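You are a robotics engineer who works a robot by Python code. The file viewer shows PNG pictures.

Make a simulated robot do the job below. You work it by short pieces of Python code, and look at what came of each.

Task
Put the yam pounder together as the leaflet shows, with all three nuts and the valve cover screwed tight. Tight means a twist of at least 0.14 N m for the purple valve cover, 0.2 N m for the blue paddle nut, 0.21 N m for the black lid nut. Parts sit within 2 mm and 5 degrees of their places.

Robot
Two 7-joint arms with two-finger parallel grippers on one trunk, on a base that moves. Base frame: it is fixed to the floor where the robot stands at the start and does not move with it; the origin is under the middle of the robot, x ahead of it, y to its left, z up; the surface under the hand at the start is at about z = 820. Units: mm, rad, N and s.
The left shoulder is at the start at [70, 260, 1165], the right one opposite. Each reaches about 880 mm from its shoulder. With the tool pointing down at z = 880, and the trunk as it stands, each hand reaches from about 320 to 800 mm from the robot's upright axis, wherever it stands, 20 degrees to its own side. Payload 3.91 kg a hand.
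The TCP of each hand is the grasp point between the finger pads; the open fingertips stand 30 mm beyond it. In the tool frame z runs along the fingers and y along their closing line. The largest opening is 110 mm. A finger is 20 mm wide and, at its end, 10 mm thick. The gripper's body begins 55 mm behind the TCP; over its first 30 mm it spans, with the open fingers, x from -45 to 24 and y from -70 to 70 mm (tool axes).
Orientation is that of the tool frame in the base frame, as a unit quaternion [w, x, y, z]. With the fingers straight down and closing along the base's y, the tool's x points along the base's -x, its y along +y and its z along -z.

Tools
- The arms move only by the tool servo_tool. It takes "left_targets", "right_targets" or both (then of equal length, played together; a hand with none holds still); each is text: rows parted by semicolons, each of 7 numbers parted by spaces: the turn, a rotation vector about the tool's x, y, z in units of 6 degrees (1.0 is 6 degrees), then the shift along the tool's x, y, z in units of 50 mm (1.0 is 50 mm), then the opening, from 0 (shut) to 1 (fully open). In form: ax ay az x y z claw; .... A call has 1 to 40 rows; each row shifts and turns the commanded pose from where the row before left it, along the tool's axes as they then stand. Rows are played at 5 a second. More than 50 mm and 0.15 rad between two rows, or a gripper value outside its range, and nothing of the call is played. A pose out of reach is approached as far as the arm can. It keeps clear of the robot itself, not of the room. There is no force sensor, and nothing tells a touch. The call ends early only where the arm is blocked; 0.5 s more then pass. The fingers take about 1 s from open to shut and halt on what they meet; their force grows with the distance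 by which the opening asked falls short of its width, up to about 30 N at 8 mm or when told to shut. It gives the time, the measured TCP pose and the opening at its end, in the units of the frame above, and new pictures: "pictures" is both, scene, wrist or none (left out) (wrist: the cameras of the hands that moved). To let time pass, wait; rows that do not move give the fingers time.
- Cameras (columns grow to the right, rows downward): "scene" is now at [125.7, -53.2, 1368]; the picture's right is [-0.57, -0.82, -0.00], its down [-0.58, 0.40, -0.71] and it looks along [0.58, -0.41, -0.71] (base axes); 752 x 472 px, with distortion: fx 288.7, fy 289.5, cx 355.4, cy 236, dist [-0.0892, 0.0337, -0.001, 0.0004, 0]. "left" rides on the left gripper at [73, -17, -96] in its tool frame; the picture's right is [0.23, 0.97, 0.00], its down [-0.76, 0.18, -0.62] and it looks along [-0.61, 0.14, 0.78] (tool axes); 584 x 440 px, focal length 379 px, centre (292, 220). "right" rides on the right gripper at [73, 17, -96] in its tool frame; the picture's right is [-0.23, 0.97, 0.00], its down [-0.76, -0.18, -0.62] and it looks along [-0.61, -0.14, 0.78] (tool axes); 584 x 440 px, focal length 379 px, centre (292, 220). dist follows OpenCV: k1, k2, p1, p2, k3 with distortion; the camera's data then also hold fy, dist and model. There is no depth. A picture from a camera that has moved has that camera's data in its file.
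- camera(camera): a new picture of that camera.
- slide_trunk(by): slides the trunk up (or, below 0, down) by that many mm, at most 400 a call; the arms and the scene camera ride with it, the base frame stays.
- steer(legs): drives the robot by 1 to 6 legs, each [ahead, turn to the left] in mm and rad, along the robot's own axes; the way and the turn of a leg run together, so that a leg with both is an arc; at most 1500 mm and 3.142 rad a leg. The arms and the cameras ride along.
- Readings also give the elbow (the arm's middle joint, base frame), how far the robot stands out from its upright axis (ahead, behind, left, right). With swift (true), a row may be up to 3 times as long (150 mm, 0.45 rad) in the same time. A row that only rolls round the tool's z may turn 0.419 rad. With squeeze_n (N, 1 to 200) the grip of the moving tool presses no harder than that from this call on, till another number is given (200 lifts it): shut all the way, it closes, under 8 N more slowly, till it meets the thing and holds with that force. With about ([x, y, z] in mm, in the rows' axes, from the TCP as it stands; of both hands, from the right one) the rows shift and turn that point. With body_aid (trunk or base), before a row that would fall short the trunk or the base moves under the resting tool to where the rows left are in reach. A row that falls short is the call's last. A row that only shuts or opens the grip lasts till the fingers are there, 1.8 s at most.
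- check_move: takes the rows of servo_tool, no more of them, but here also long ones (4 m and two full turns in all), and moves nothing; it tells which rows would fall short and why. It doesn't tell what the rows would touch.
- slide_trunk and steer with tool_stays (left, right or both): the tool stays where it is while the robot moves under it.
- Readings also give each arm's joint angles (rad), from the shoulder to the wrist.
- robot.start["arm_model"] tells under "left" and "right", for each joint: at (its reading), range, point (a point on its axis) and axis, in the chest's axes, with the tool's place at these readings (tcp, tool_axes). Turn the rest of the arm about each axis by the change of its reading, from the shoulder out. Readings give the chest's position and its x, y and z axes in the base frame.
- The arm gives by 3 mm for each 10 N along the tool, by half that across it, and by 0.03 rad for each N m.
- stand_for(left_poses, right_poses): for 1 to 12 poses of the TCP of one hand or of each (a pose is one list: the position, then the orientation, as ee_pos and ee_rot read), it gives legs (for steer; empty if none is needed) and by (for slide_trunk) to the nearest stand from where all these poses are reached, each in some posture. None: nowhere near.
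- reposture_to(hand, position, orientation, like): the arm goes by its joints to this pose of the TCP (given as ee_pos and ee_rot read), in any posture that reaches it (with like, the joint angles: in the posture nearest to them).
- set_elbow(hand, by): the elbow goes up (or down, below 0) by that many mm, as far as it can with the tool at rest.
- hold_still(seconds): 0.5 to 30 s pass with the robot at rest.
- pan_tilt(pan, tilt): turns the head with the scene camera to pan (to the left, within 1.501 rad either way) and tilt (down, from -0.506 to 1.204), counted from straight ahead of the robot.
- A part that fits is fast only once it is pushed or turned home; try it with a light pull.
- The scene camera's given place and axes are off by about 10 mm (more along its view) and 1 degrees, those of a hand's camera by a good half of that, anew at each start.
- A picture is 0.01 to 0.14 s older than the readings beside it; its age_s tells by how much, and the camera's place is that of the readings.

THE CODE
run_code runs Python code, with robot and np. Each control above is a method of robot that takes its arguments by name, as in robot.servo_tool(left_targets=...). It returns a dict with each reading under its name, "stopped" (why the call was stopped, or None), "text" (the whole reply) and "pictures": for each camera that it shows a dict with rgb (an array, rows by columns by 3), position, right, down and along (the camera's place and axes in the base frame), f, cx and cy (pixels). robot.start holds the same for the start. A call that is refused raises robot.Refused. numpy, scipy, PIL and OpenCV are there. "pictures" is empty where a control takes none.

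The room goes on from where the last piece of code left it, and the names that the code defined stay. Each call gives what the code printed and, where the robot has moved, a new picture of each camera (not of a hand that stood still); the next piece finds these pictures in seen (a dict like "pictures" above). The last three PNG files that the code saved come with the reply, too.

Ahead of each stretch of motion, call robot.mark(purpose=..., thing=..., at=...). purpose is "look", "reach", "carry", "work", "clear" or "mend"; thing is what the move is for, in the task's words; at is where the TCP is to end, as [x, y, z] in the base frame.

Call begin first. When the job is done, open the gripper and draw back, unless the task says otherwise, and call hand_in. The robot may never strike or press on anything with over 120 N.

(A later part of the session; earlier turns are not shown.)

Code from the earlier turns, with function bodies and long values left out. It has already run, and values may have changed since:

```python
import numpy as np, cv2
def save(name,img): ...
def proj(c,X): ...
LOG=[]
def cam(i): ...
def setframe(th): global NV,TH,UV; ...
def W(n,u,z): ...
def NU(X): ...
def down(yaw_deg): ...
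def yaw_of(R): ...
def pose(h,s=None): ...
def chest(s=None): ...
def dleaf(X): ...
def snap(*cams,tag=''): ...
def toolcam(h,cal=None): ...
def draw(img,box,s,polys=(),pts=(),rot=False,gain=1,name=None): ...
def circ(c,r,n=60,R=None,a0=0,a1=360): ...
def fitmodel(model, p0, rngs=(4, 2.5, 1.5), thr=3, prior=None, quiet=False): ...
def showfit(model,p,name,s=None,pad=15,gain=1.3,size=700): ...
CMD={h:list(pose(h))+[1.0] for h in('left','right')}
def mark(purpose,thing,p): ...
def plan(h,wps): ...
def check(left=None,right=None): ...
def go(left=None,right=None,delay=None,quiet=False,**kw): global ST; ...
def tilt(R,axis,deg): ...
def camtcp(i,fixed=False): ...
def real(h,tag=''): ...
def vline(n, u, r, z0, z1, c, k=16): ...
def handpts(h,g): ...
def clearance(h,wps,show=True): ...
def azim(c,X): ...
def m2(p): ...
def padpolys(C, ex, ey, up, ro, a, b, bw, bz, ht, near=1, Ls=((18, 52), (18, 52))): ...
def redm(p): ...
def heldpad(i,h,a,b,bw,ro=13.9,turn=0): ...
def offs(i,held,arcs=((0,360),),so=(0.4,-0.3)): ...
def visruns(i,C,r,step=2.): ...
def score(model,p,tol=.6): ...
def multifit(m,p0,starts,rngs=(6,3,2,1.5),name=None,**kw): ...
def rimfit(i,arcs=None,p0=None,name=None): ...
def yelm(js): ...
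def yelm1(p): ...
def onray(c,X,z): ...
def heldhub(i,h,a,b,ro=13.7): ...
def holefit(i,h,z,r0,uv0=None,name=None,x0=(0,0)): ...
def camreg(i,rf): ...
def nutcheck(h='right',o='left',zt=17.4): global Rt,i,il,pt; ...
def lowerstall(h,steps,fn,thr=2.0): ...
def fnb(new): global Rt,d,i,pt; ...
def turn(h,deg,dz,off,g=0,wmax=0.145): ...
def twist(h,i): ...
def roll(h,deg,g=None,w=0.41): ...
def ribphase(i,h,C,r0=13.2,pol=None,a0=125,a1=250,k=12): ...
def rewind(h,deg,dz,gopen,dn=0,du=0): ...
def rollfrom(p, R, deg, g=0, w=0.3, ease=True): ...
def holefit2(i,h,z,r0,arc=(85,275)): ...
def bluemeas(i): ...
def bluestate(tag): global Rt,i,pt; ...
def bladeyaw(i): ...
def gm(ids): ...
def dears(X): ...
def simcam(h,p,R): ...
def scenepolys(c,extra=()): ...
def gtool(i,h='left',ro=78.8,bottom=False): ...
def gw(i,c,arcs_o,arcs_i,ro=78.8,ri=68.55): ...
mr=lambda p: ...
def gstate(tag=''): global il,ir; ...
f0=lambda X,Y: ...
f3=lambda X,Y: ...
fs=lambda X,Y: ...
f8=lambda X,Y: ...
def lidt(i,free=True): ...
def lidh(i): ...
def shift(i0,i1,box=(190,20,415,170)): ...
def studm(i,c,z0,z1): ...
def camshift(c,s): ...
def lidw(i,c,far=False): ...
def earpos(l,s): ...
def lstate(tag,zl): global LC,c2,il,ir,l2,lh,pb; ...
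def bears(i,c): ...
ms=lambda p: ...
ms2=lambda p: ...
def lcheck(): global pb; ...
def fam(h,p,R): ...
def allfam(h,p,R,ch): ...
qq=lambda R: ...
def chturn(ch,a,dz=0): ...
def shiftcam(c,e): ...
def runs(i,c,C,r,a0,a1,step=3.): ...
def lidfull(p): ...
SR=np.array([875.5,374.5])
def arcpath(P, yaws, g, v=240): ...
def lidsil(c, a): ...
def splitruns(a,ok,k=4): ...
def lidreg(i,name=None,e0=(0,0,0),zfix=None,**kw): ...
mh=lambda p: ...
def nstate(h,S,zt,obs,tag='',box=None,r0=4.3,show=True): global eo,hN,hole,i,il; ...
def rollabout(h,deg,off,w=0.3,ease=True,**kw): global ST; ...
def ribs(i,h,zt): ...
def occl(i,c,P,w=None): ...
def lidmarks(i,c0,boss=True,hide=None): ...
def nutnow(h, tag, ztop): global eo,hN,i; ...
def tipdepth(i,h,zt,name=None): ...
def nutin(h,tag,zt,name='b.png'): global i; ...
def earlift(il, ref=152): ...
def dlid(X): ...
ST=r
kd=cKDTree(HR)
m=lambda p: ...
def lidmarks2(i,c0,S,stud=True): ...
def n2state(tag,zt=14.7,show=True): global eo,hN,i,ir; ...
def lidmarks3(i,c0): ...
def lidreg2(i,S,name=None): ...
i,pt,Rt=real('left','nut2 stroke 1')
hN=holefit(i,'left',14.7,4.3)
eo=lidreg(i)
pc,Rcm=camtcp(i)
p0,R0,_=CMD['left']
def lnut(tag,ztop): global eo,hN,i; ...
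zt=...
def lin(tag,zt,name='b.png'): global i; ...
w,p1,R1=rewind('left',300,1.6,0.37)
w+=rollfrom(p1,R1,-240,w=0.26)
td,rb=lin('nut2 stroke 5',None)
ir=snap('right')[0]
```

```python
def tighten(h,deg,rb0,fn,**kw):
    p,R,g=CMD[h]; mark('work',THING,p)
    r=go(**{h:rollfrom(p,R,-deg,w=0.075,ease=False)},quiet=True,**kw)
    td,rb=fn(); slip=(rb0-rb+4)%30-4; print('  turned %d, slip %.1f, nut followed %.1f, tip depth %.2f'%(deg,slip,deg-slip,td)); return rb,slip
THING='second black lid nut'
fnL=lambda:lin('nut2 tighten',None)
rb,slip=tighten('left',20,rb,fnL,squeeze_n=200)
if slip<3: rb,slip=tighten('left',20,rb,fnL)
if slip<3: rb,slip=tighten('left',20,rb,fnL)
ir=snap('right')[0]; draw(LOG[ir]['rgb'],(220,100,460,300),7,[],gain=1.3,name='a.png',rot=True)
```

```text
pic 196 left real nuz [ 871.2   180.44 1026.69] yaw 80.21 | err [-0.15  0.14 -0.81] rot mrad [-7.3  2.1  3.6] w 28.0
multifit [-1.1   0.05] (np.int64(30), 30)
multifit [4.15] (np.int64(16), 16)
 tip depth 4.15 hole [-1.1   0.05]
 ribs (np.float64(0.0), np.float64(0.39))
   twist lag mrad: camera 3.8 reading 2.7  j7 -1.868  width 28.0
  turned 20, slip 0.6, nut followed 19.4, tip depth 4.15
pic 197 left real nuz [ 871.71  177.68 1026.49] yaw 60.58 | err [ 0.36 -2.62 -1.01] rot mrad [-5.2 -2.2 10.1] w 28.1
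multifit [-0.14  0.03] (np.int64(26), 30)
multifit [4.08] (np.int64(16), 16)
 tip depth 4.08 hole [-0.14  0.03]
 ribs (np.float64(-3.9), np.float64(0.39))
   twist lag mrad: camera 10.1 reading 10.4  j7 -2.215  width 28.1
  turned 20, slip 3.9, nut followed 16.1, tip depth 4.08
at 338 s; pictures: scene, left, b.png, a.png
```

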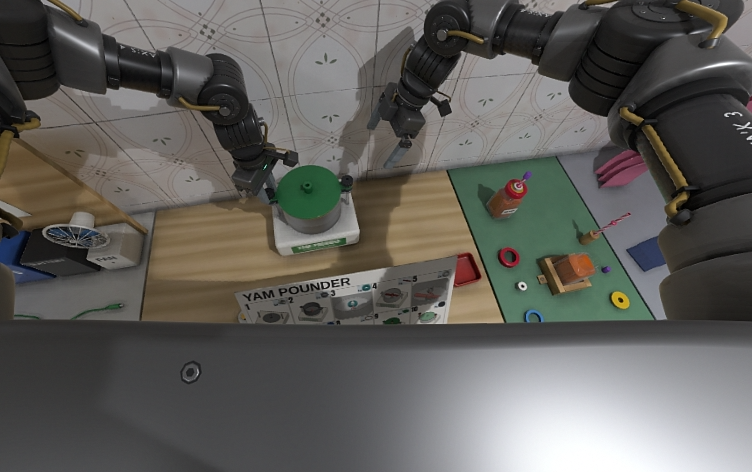

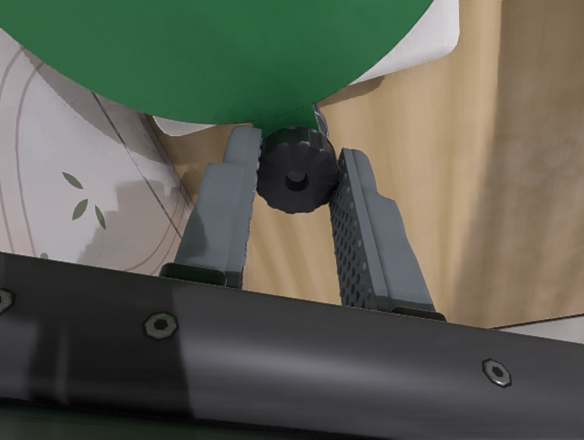

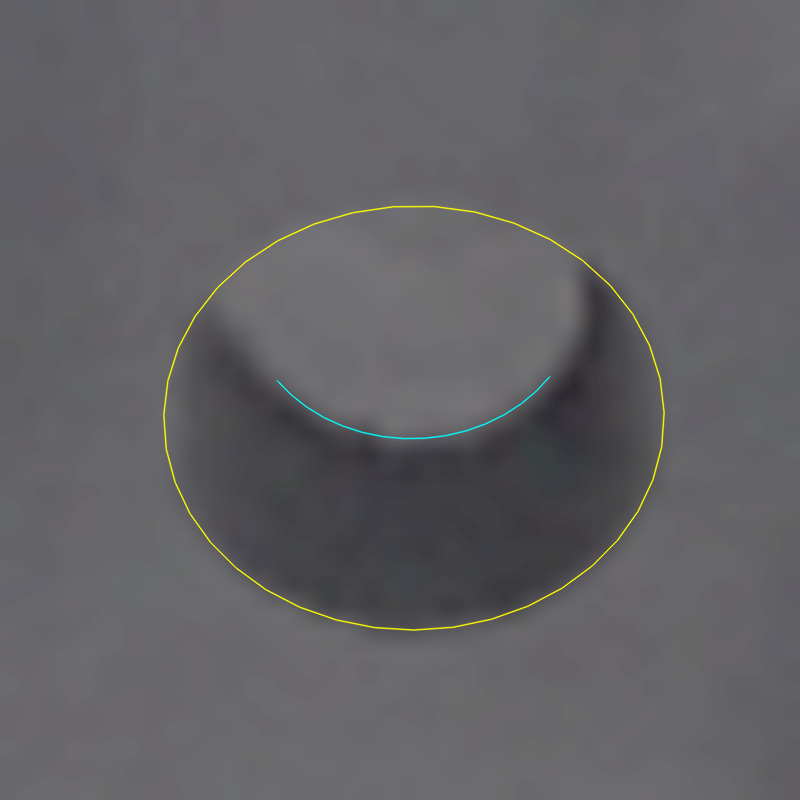

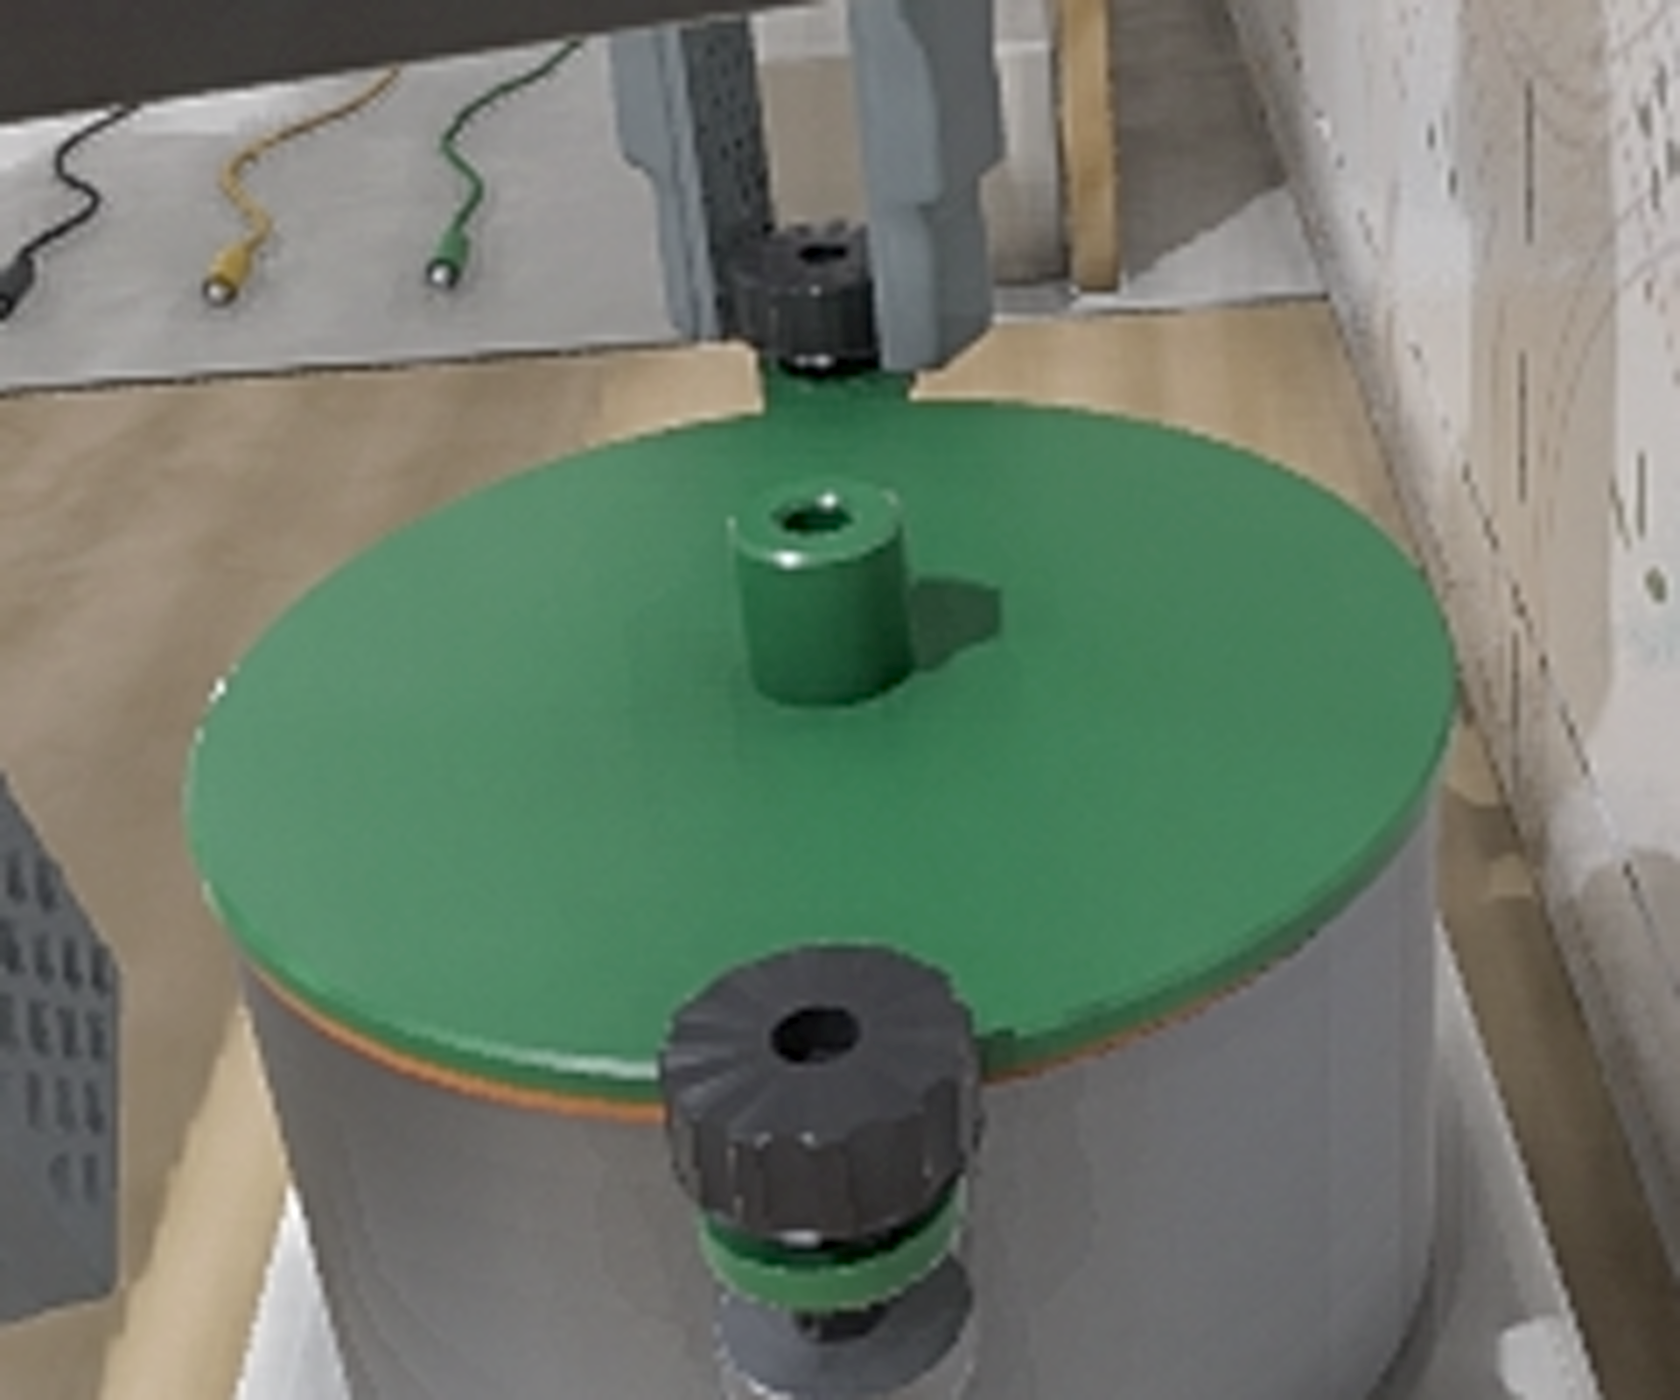

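```python
rb,slip=tighten('left',13,rb,fnL)
print(NU(ST['left_elbow']),ST['chest position'])
```

```text
pic 199 left real nuz [ 871.56  178.16 1027.07] yaw 47.46 | err [ 0.21 -2.14 -0.43] rot mrad [-4.6 -3.8  8.1] w 29.0
multifit [0.09 0.05] (np.int64(27), 30)
multifit [4.15] (np.int64(16), 16)
 tip depth 4.15 hole [0.09 0.05]
 ribs (np.float64(-14.7), np.float64(0.35))
   twist lag mrad: camera 8.3 reading 7.0  j7 -2.431  width 29.0
  turned 13, slip 10.8, nut followed 2.2, tip depth 4.15
[ 812.35   -2.12 1431.6 ] [203.7, -386.9, 1416.8]
at 340 s; pictures: scene, left, b.png
```

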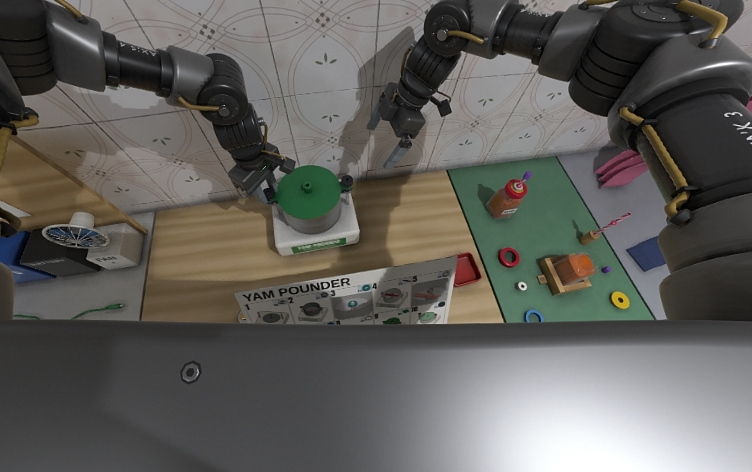

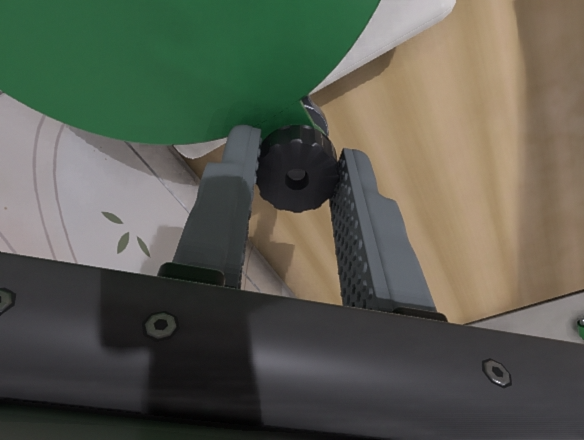

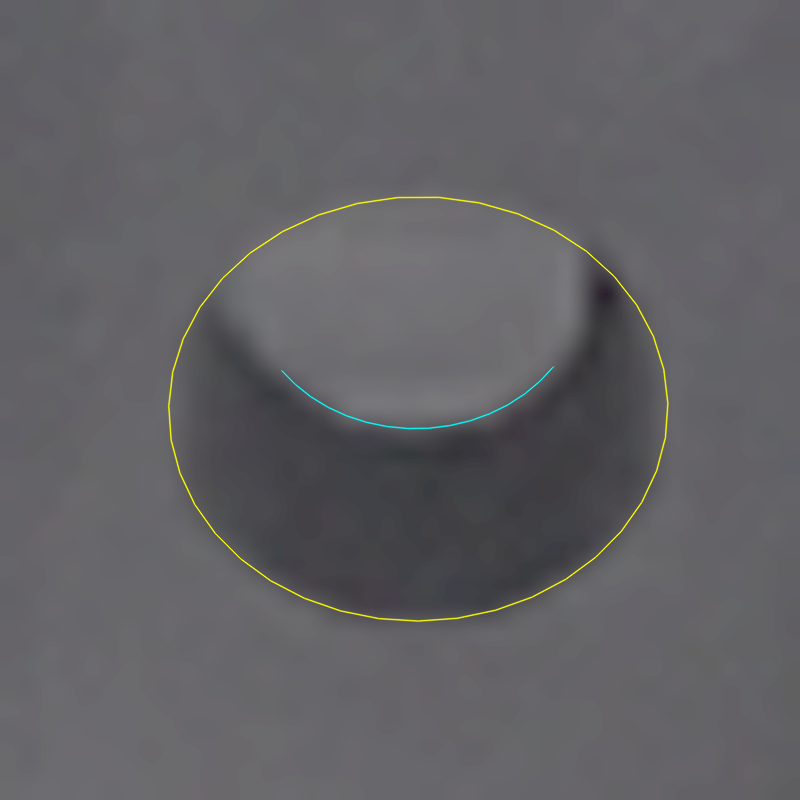

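```python
ims=[]
ks=(194,137,145,2,0,4)
BOX={}
for k in ks:
    c=cam(k); uv=proj(c,W(625,62.5,832))[0]; D=np.linalg.norm(W(625,62.5,832)-c['position']); hw=int(c['f']*38/D*1.25); x0,y0=max(0,int(uv[0]-hw)),max(0,int(uv[1]-hw)); s=int(560/(2*hw))
    im=draw(LOG[k]['rgb'],(x0,y0,x0+2*hw,y0+2*hw),s,[],gain=1.2); o=np.zeros((560,560,3),np.uint8); o[:im.shape[0],:im.shape[1]]=im; ims.append(o); BOX[k]=(x0,y0,s); print(k,BOX[k],round(D))
save('a.png',np.vstack([np.hstack(ims[:3]),np.hstack(ims[3:])]))
draw(LOG[194]['rgb'],(430,225,570,335),11,[],gain=1.3,name='b.png',rot=True)
```

```text
194 (425, 217, 6) 437
137 (3, 189, 7) 485
145 (0, 201, 7) 467
2 (46, 8, 9) 591
0 (305, 225, 14) 721
4 (115, 0, 12) 805
at 340 s; pictures: a.png, b.png
```

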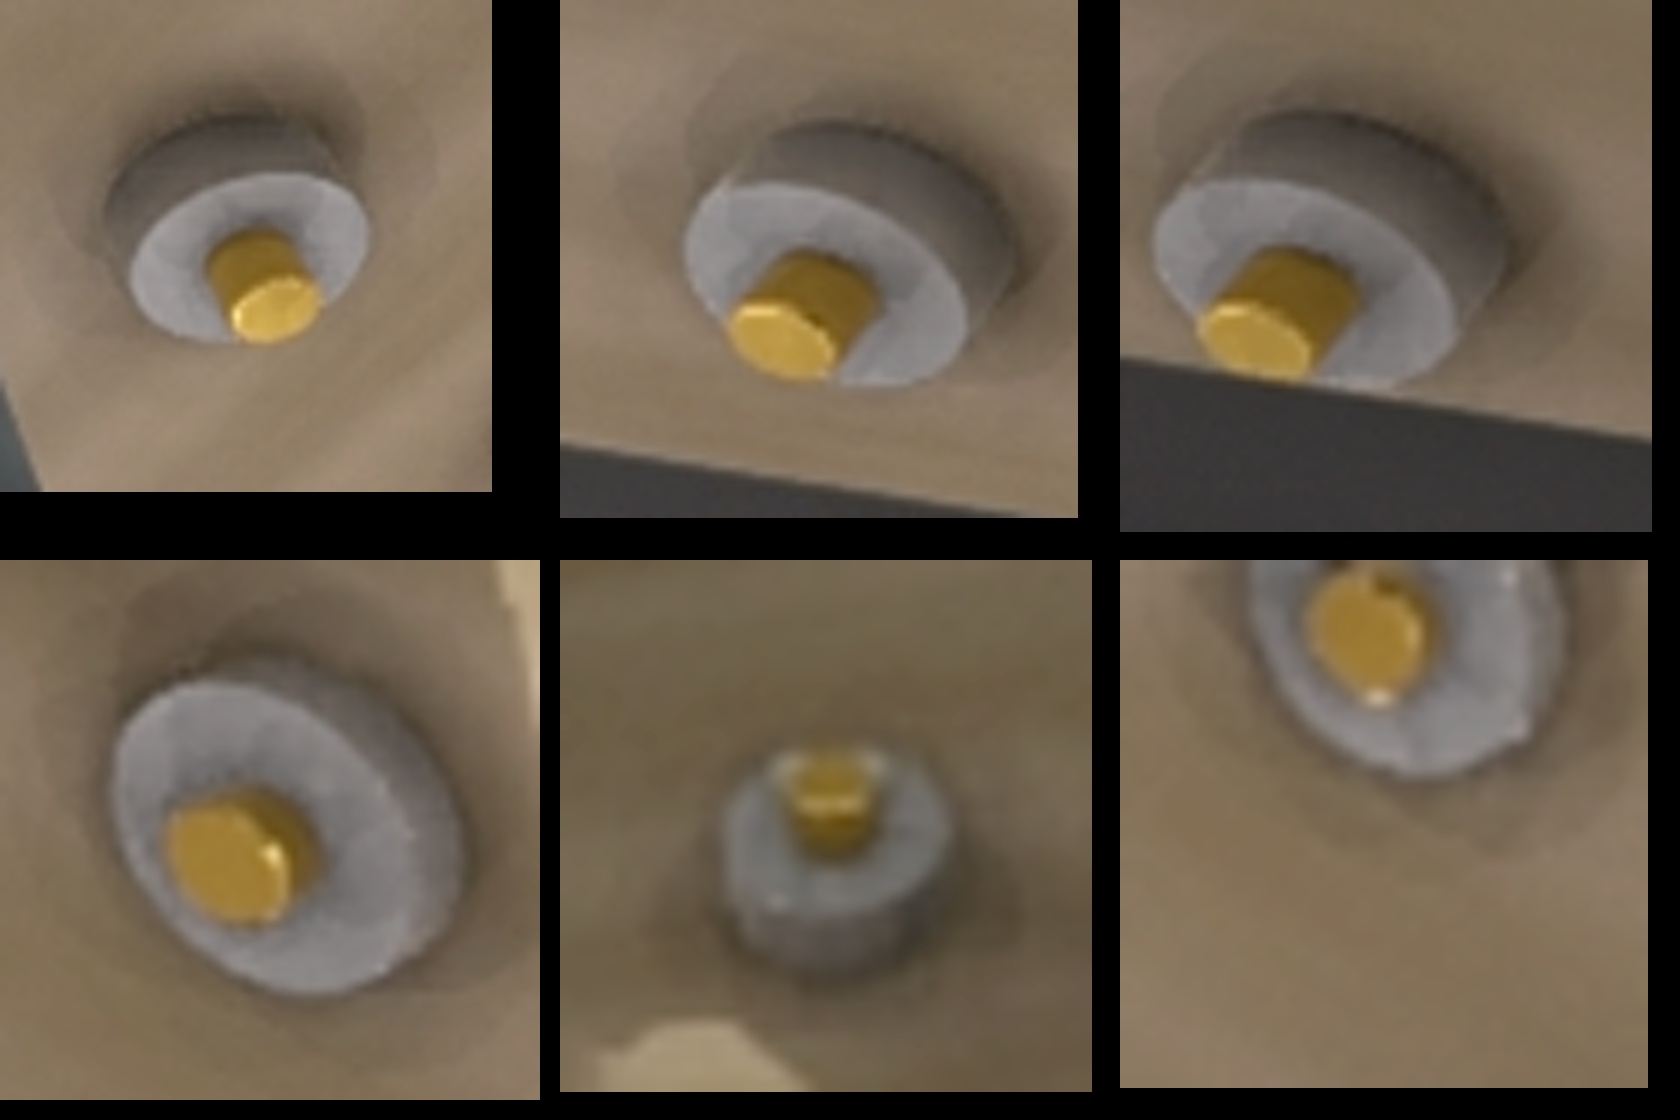

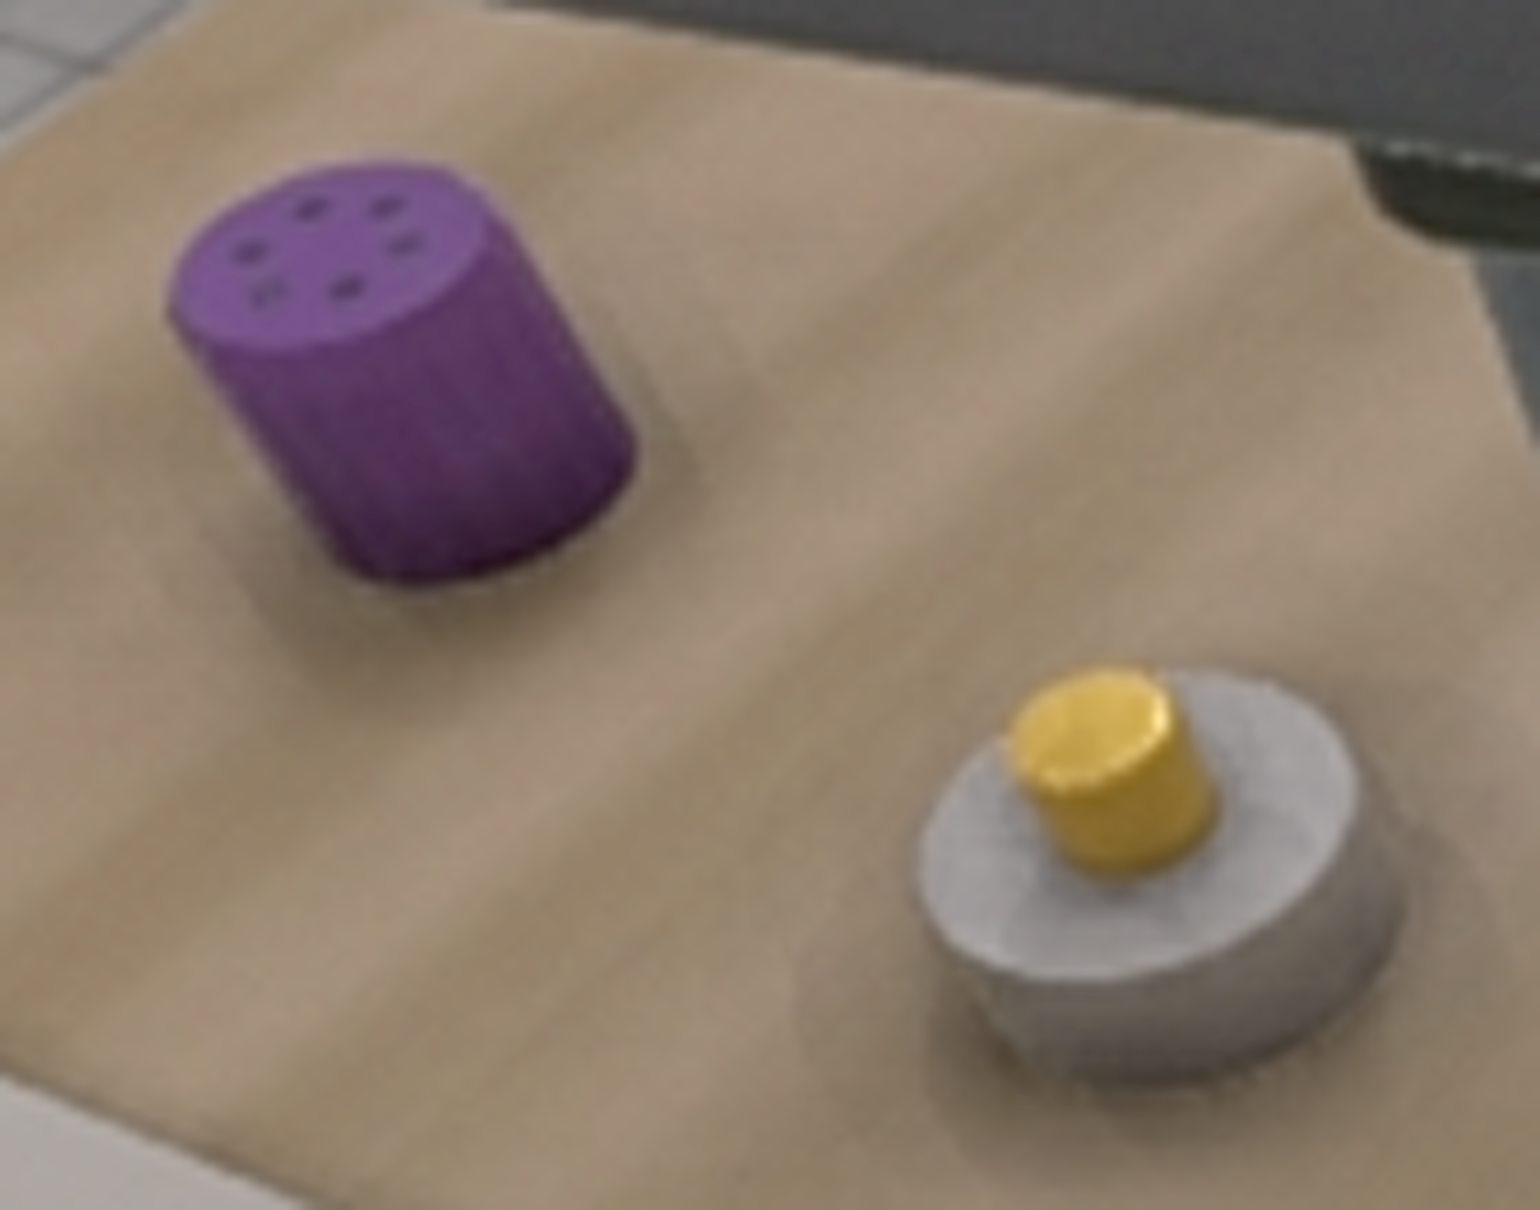

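```python
def wm(ks):
    def m(p):
        n,u,zh,rh,zw,rw=p[:6]; out=[]
        for j,k in enumerate(ks):
            c=camshift(cam(k),p[6+2*j:8+2*j]); az=azim(c,W(n,u,830))
            out+=[(k,c,circ(W(n,u,zh),rh,30,a0=az-140,a1=az+140),[-1/3]*3),(k,c,circ(W(n,u,818.3),rh,16,a0=az-60,a1=az+60),[1/3]*3),(k,c,circ(W(n,u,zw-.3),rw-.3,14,a0=az+100,a1=az+260),[-.7,0,.7]),(k,c,circ(W(n,u,zh),rw,12,a0=az-75,a1=az+75),[-.5,0,1])]
        return out
    return m
ks=[194,137,2]; m=wm(ks); pw=fitmodel(m,[622,62,835,22,849,8]+[0]*6,rngs=(4,3,2,1.5),thr=2,prior=[9,9,9,9,9,9]+[1.]*6); showfit(m,pw,'a.png',size=700)
def cm(ks):
    def m(p):
        n,u,zt,r=p[:4]; out=[]
        for j,k in enumerate(ks):
            c=camshift(cam(k),p[4+2*j:6+2*j]); az=azim(c,W(n,u,830))
            out+=[(k,c,circ(W(n,u,zt),r,40),None),(k,c,circ(W(n,u,818.3),r,16,a0=az-70,a1=az+70),[1/3]*3)]+[(k,c,L,None) for L in vline(n,u,r,822,zt-3,c,8)]
        return out
    return m
ks=[194,1,0]; m=cm(ks); pcv=fitmodel(m,[509,42,853,17]+[0]*6,rngs=(4,3,2,1.5),thr=2,prior=[9,9,9,9]+[1.]*6); showfit(m,pcv,'b.png',size=700)
```

```text
fit [624.28  62.11 834.57  19.88 847.58   7.37  -1.75  -0.88   1.86   0.88  -0.53   0.27] n 212 med 0.09 sd [0.98 0.96 0.15 0.05 0.19 0.07 0.77 0.78 0.93 0.66 0.89 0.68]
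fit [508.94  35.21 849.76  15.49  -0.26  -4.13  -6.06   0.72   2.25  -0.94] n 225 med 0.22 sd [1.08 1.39 0.17 0.06 0.94 0.89 1.36 0.91 0.6  0.46]
at 340 s; pictures: a.png, b.png
```

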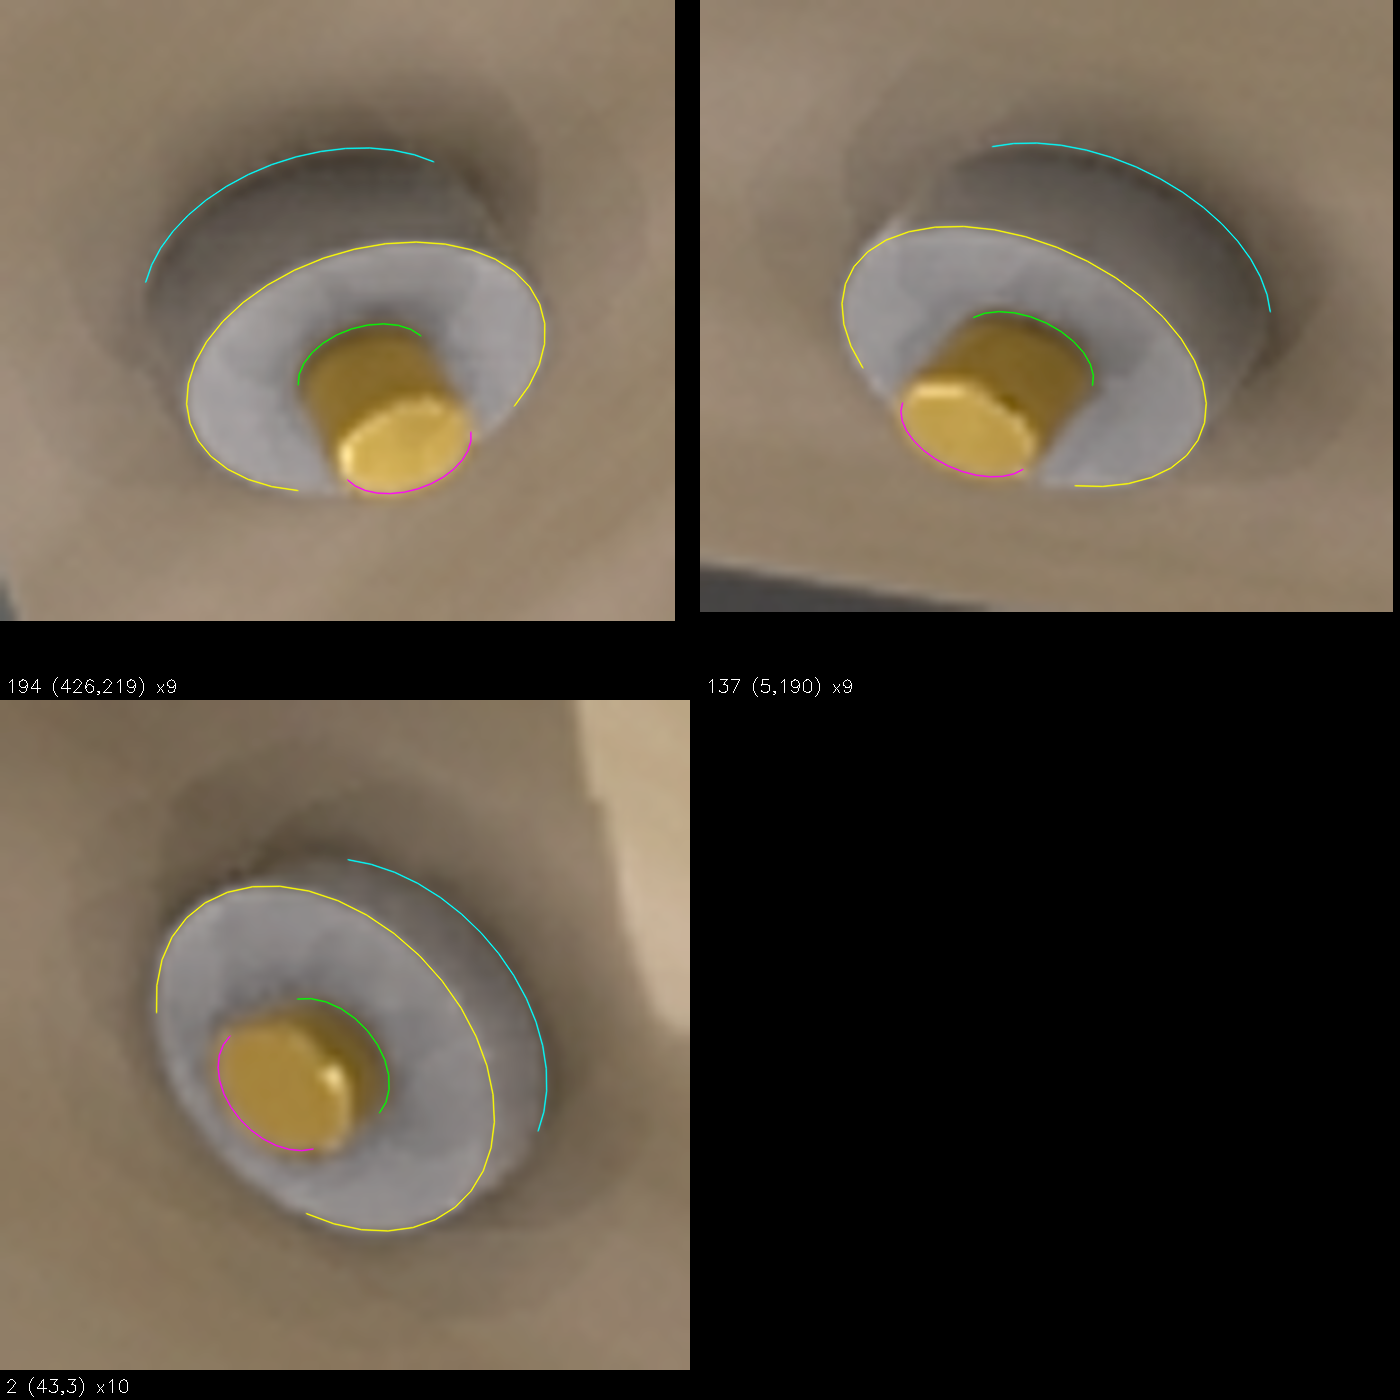

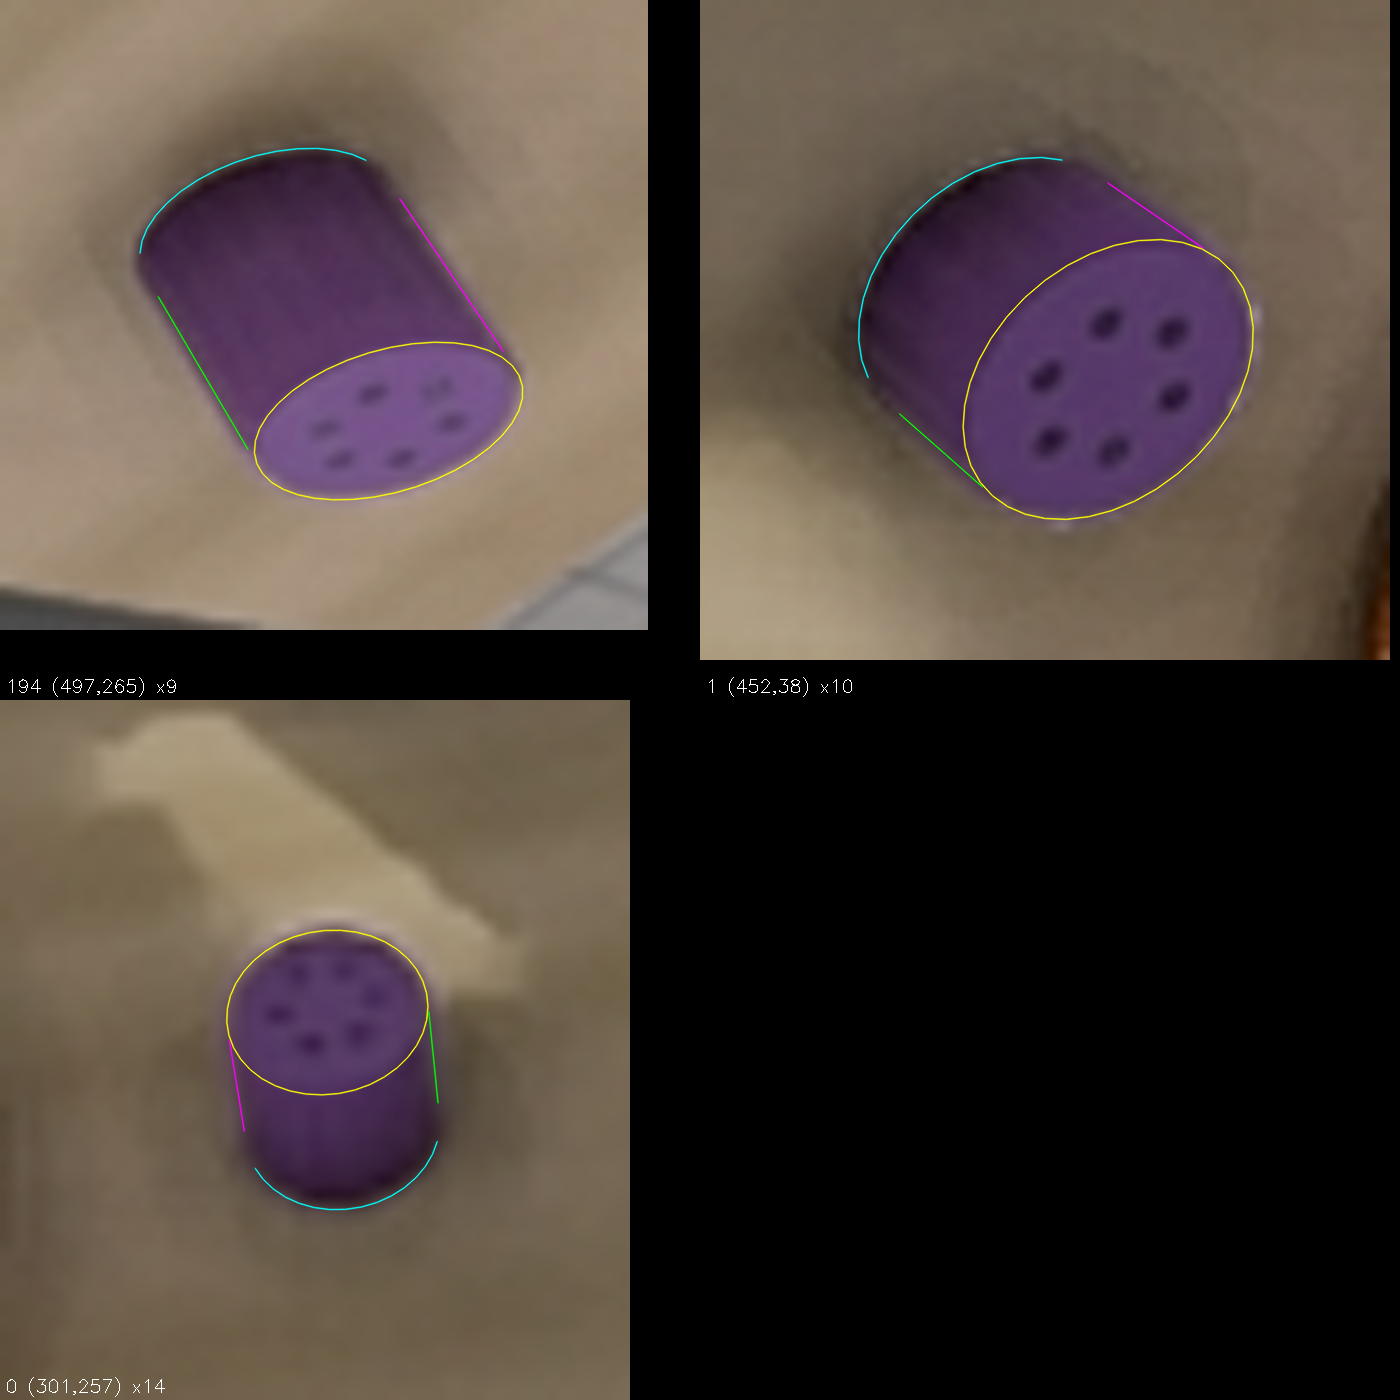

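```python
WC=np.array([624.3,62.1]); RWt=tilt(down(-90),NV,-10)
pgw=W(*WC,839.3)-RWt@np.array([0,0,30.]); ppw=pgw-RWt@np.array([0,0,50.])
p0,R0,_=CMD['left']; y0=-313.
pu=W(871,178,1064)
wl=[(None,None,0.38),(pu,None,0.4,150)]+arcpath([pu,W(800,110,1075),W(700,30,1030)],[y0,-215,-125],0.4)+[(W(635,25,950),RWt,0.34,170),(ppw,RWt,0.32,140)]
print(yaw_of(R0))
o=clearance('left',wl); print(check(left=wl[1::2]+[wl[-1],(pgw,RWt)]))
sq=plan('left',wl); print('to right hand',min(kd.query(p+handpts('left',g)@R.T)[0].min() for p,R,g in sq),'lid',min(dlid(p+handpts('left',g)@R.T) for p,R,g in sq[3:]))
print(o[-16:,[0,1,7]].round(2).T)
H=pgw+handpts('left',.3)@RWt.T; print('at grasp',dleaf(H).min(),H[:,2].min())
```

```text
47.00000000000023
left 33 rows; clear: leaflet 41 arm 57 wall 56 studs 18 base 98 bowl 13 table 68 | joints 0.15 j7 0.57 ok 1 end q [ 1.1   0.98 -2.18  2.23 -0.6  -0.7   1.05]
every row is in reach
to right hand 157.7203491110476 lid 43.31666666666672
[[ 86.83  85.45  81.96  79.02  76.68  74.8   73.69  72.94  72.06  69.55  67.15  64.24  58.44  52.71  47.04  41.46]
 [106.24 104.58  98.96  93.83  89.23  85.23  81.91  79.34  77.6   76.74  76.8   77.81  72.24  67.03  61.91  56.88]
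 [  0.16   0.15   0.16   0.16   0.16   0.17   0.18   0.19   0.19   0.2    0.21   0.22   0.24   0.25   0.27   0.29]]
at grasp 40.72834300125838 837.5635182233307
at 340 s; pictures: scene
```

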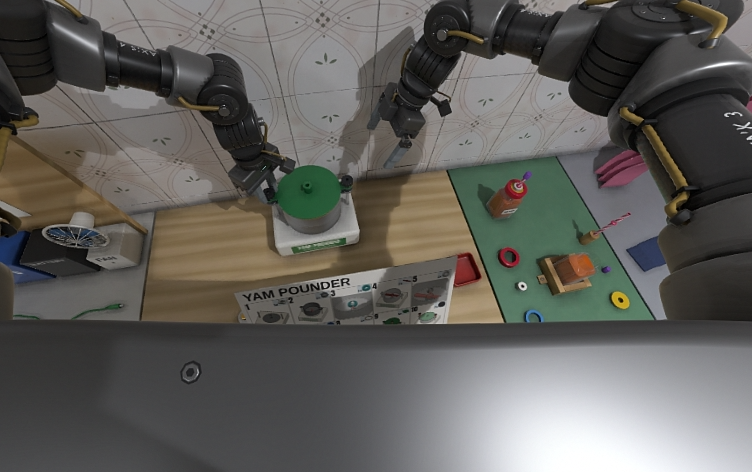

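```python
mark('clear','second black lid nut',pu)
go(left=wl[:2],quiet=True)
mark('reach','valve weight',pgw)
go(left=wl[2:])
iw,ptw,Rtw=real('left','above weight')
ir=snap('right',tag='left nut tight')[0]; draw(LOG[ir]['rgb'],(220,100,460,300),7,[],gain=1.3,name='a.png',rot=True)
ch=chest(); wr=[(W(880,385,1075),down(100),0.42,170),(W(874.9,375.7,1024.5),down(100),0.38,70)]
clearance('right',wr); print(check(right=wr+[(None,down(20))]))
er_=lidreg(ir); cr_=shiftcam(cam(ir),er_)
m=lambda p:[(ir,cr_,circ(W(p[0],p[1],1009.5),4.3,30),[1/3]*3)]; multifit(m,SR,[np.array([a,b]) for a in(-1,1) for b in(-1,1)],rngs=(3,2,1.5))
```

```text
left nuz [624.4   45.21 915.9 ] yaw -90.06 w 39.6 | err nuz [ 0.1  -3.   -2.18] rot(mrad) [-1.7  3.8 -0.3] | q [ 1.1   0.98 -2.18  2.22 -0.59 -0.7   1.04] elb [ 687. -210. 1294.]
clock 348.4 chest z 1415.1 stopped None
pic 200 left real nuz [624.68  46.02 914.84] yaw -89.99 | err [ 0.38 -2.19 -3.25] rot mrad [-1.5  1.9  0.6] w 39.6
right 7 rows; clear: leaflet 189 arm 229 wall 37 studs 18 base 94 bowl 14 table 176 | joints 0.18 j7 2.13 ok 1 end q [ 1.47 -0.16 -1.94  1.   -1.22  0.1   0.85]
every row is in reach
multifit [-0.09  0.49 -0.43] (np.int64(244), 273)
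multifit [874.94 374.01] (np.int64(30), 30)
at 348 s; pictures: scene, left, a.png
```

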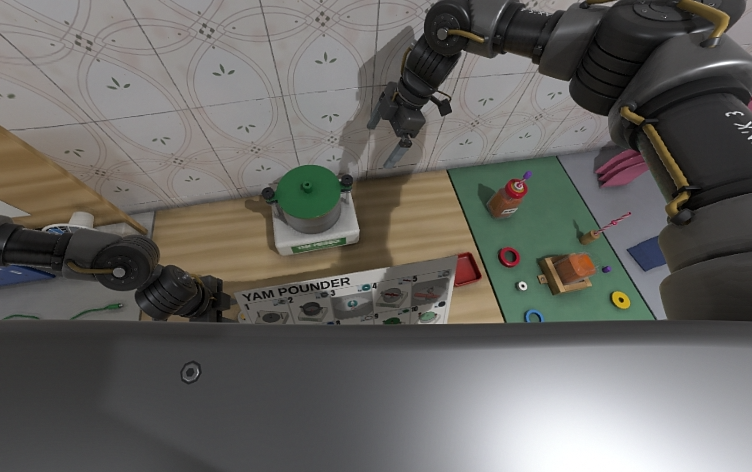

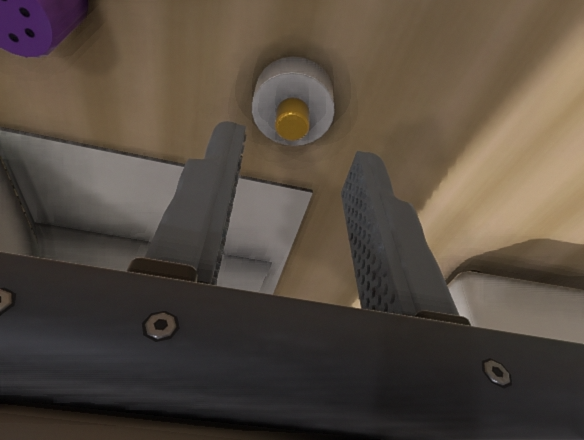

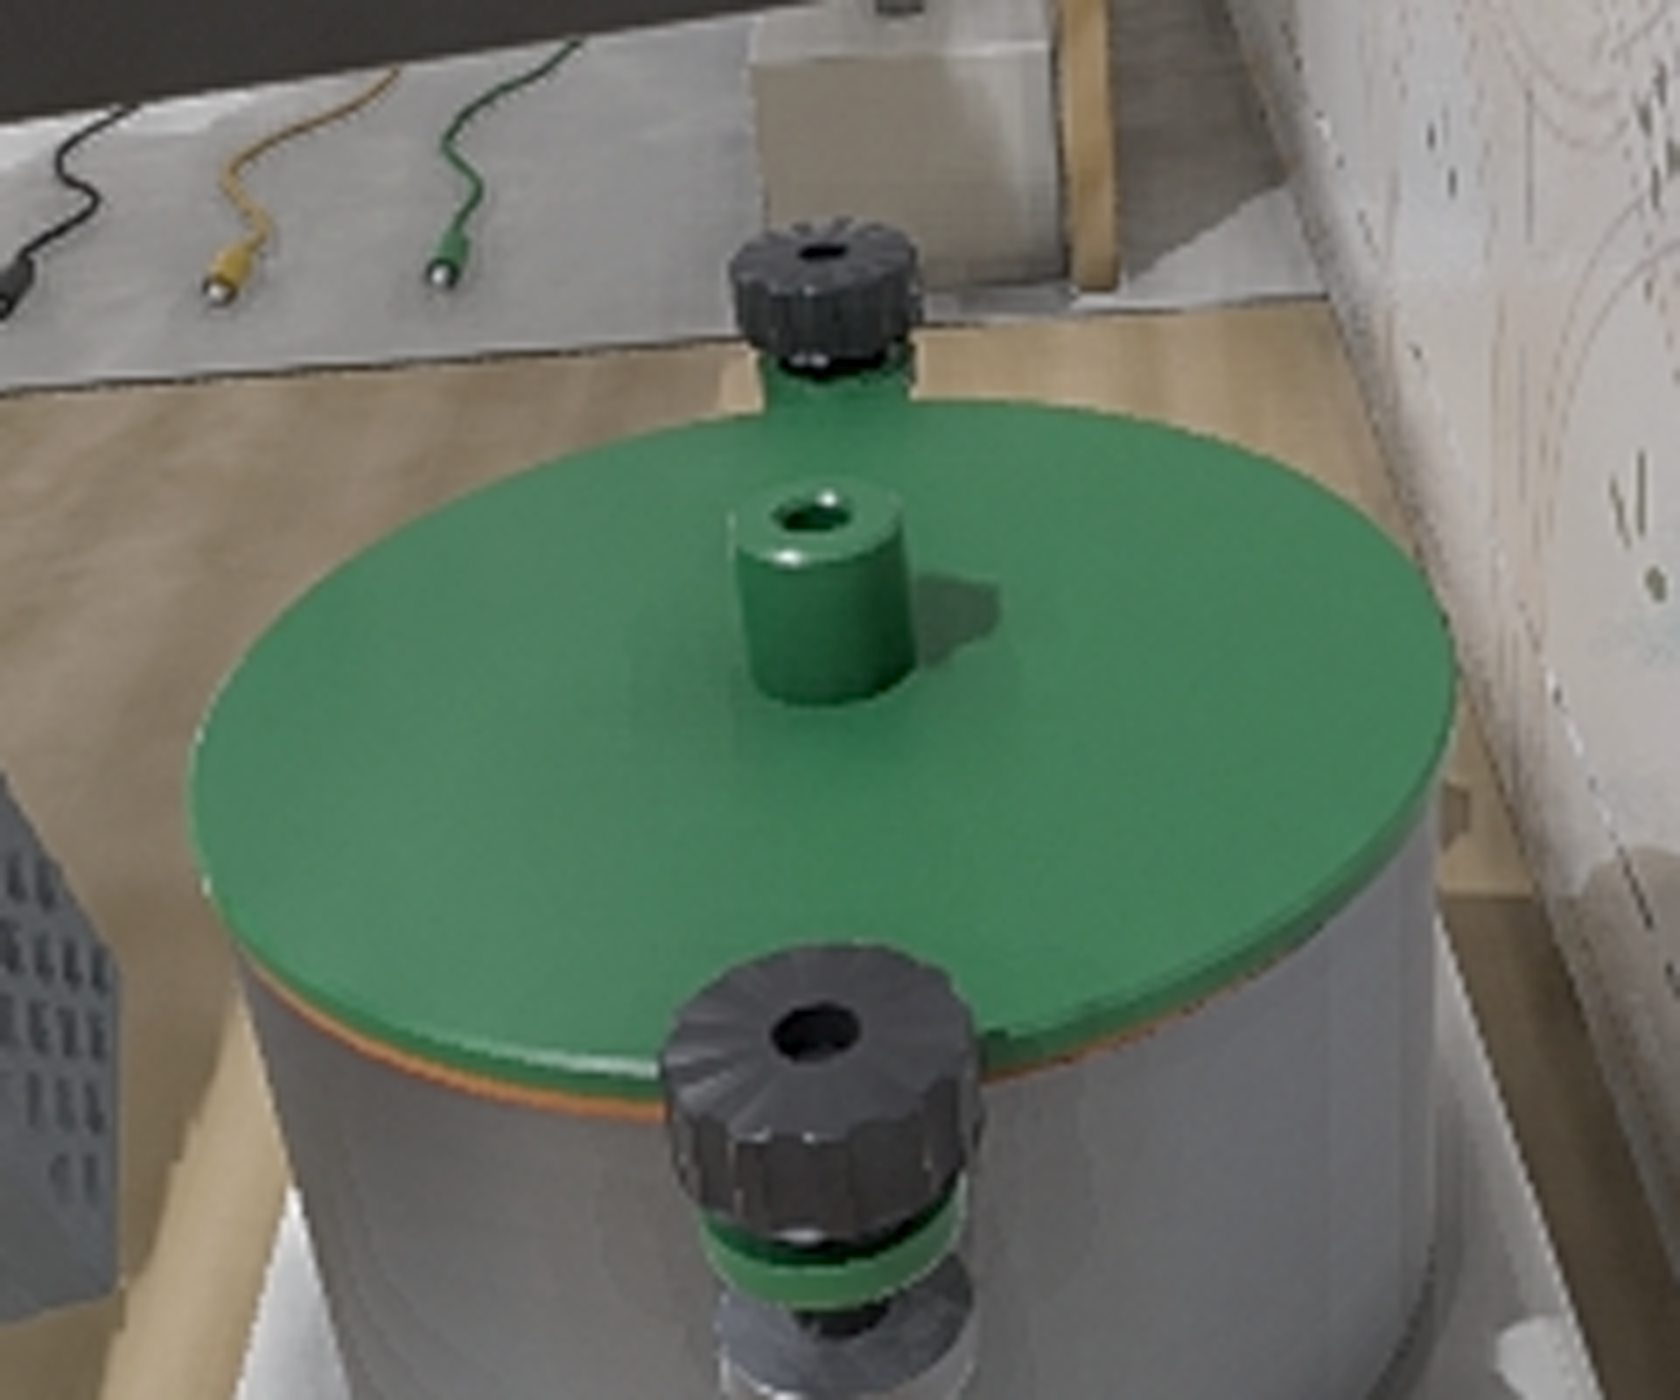

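```python
pr=W(874.7,375.3,1023.8)
wr=[(W(880,388,1072),down(103),0.5,170),(W(875,376,1045),down(104),0.4,120),(pr,down(104),0.38,70)]
clearance('right',wr)
mark('reach','black lid nut',pr)
go(right=wr)
i,pt,Rt=real('right','at nut1'); zt=pt[2]-1009.5
td,hh=tipdepth(i,'right',zt,'b.png'); print('zt',zt,'ribs',ribphase(i,'right',[hh[0],hh[1],zt+.3],r0=14.1,a0=135,a1=235)); twist('right',i)
```

```text
right 7 rows; clear: leaflet 187 arm 229 wall 36 studs 18 base 94 bowl 12 table 175 | joints 0.19 j7 2.18 ok 1 end q [ 1.47 -0.16 -1.95  1.01 -1.21  0.11  0.79]
right nuz [ 875.38  374.64 1027.9 ] yaw 103.35 w 66.0 | err nuz [ 0.68 -0.66  4.1 ] rot(mrad) [  1.1  -6.2 -11.4] | q [ 1.51 -0.17 -1.97  1.03 -1.21  0.15  0.82] elb [ 725.  533. 1370.]
clock 350.3 chest z 1405.5 stopped None
pic 202 right real nuz [ 875.46  373.62 1027.39] yaw 103.37 | err [ 0.76 -1.68  3.59] rot mrad [ -0.2  -5.1 -11. ] w 66.0
multifit [0.99 0.29] (np.int64(25), 30)
multifit [4.17] (np.int64(16), 16)
 tip depth 4.17 hole [0.99 0.29]
zt 17.890159535035764 ribs (np.float64(6.8), np.float64(0.36))
   twist lag mrad: camera -10.9 reading -11.4  j7 0.824  width 66.0
at 350 s; pictures: scene, right, left, b.png
```

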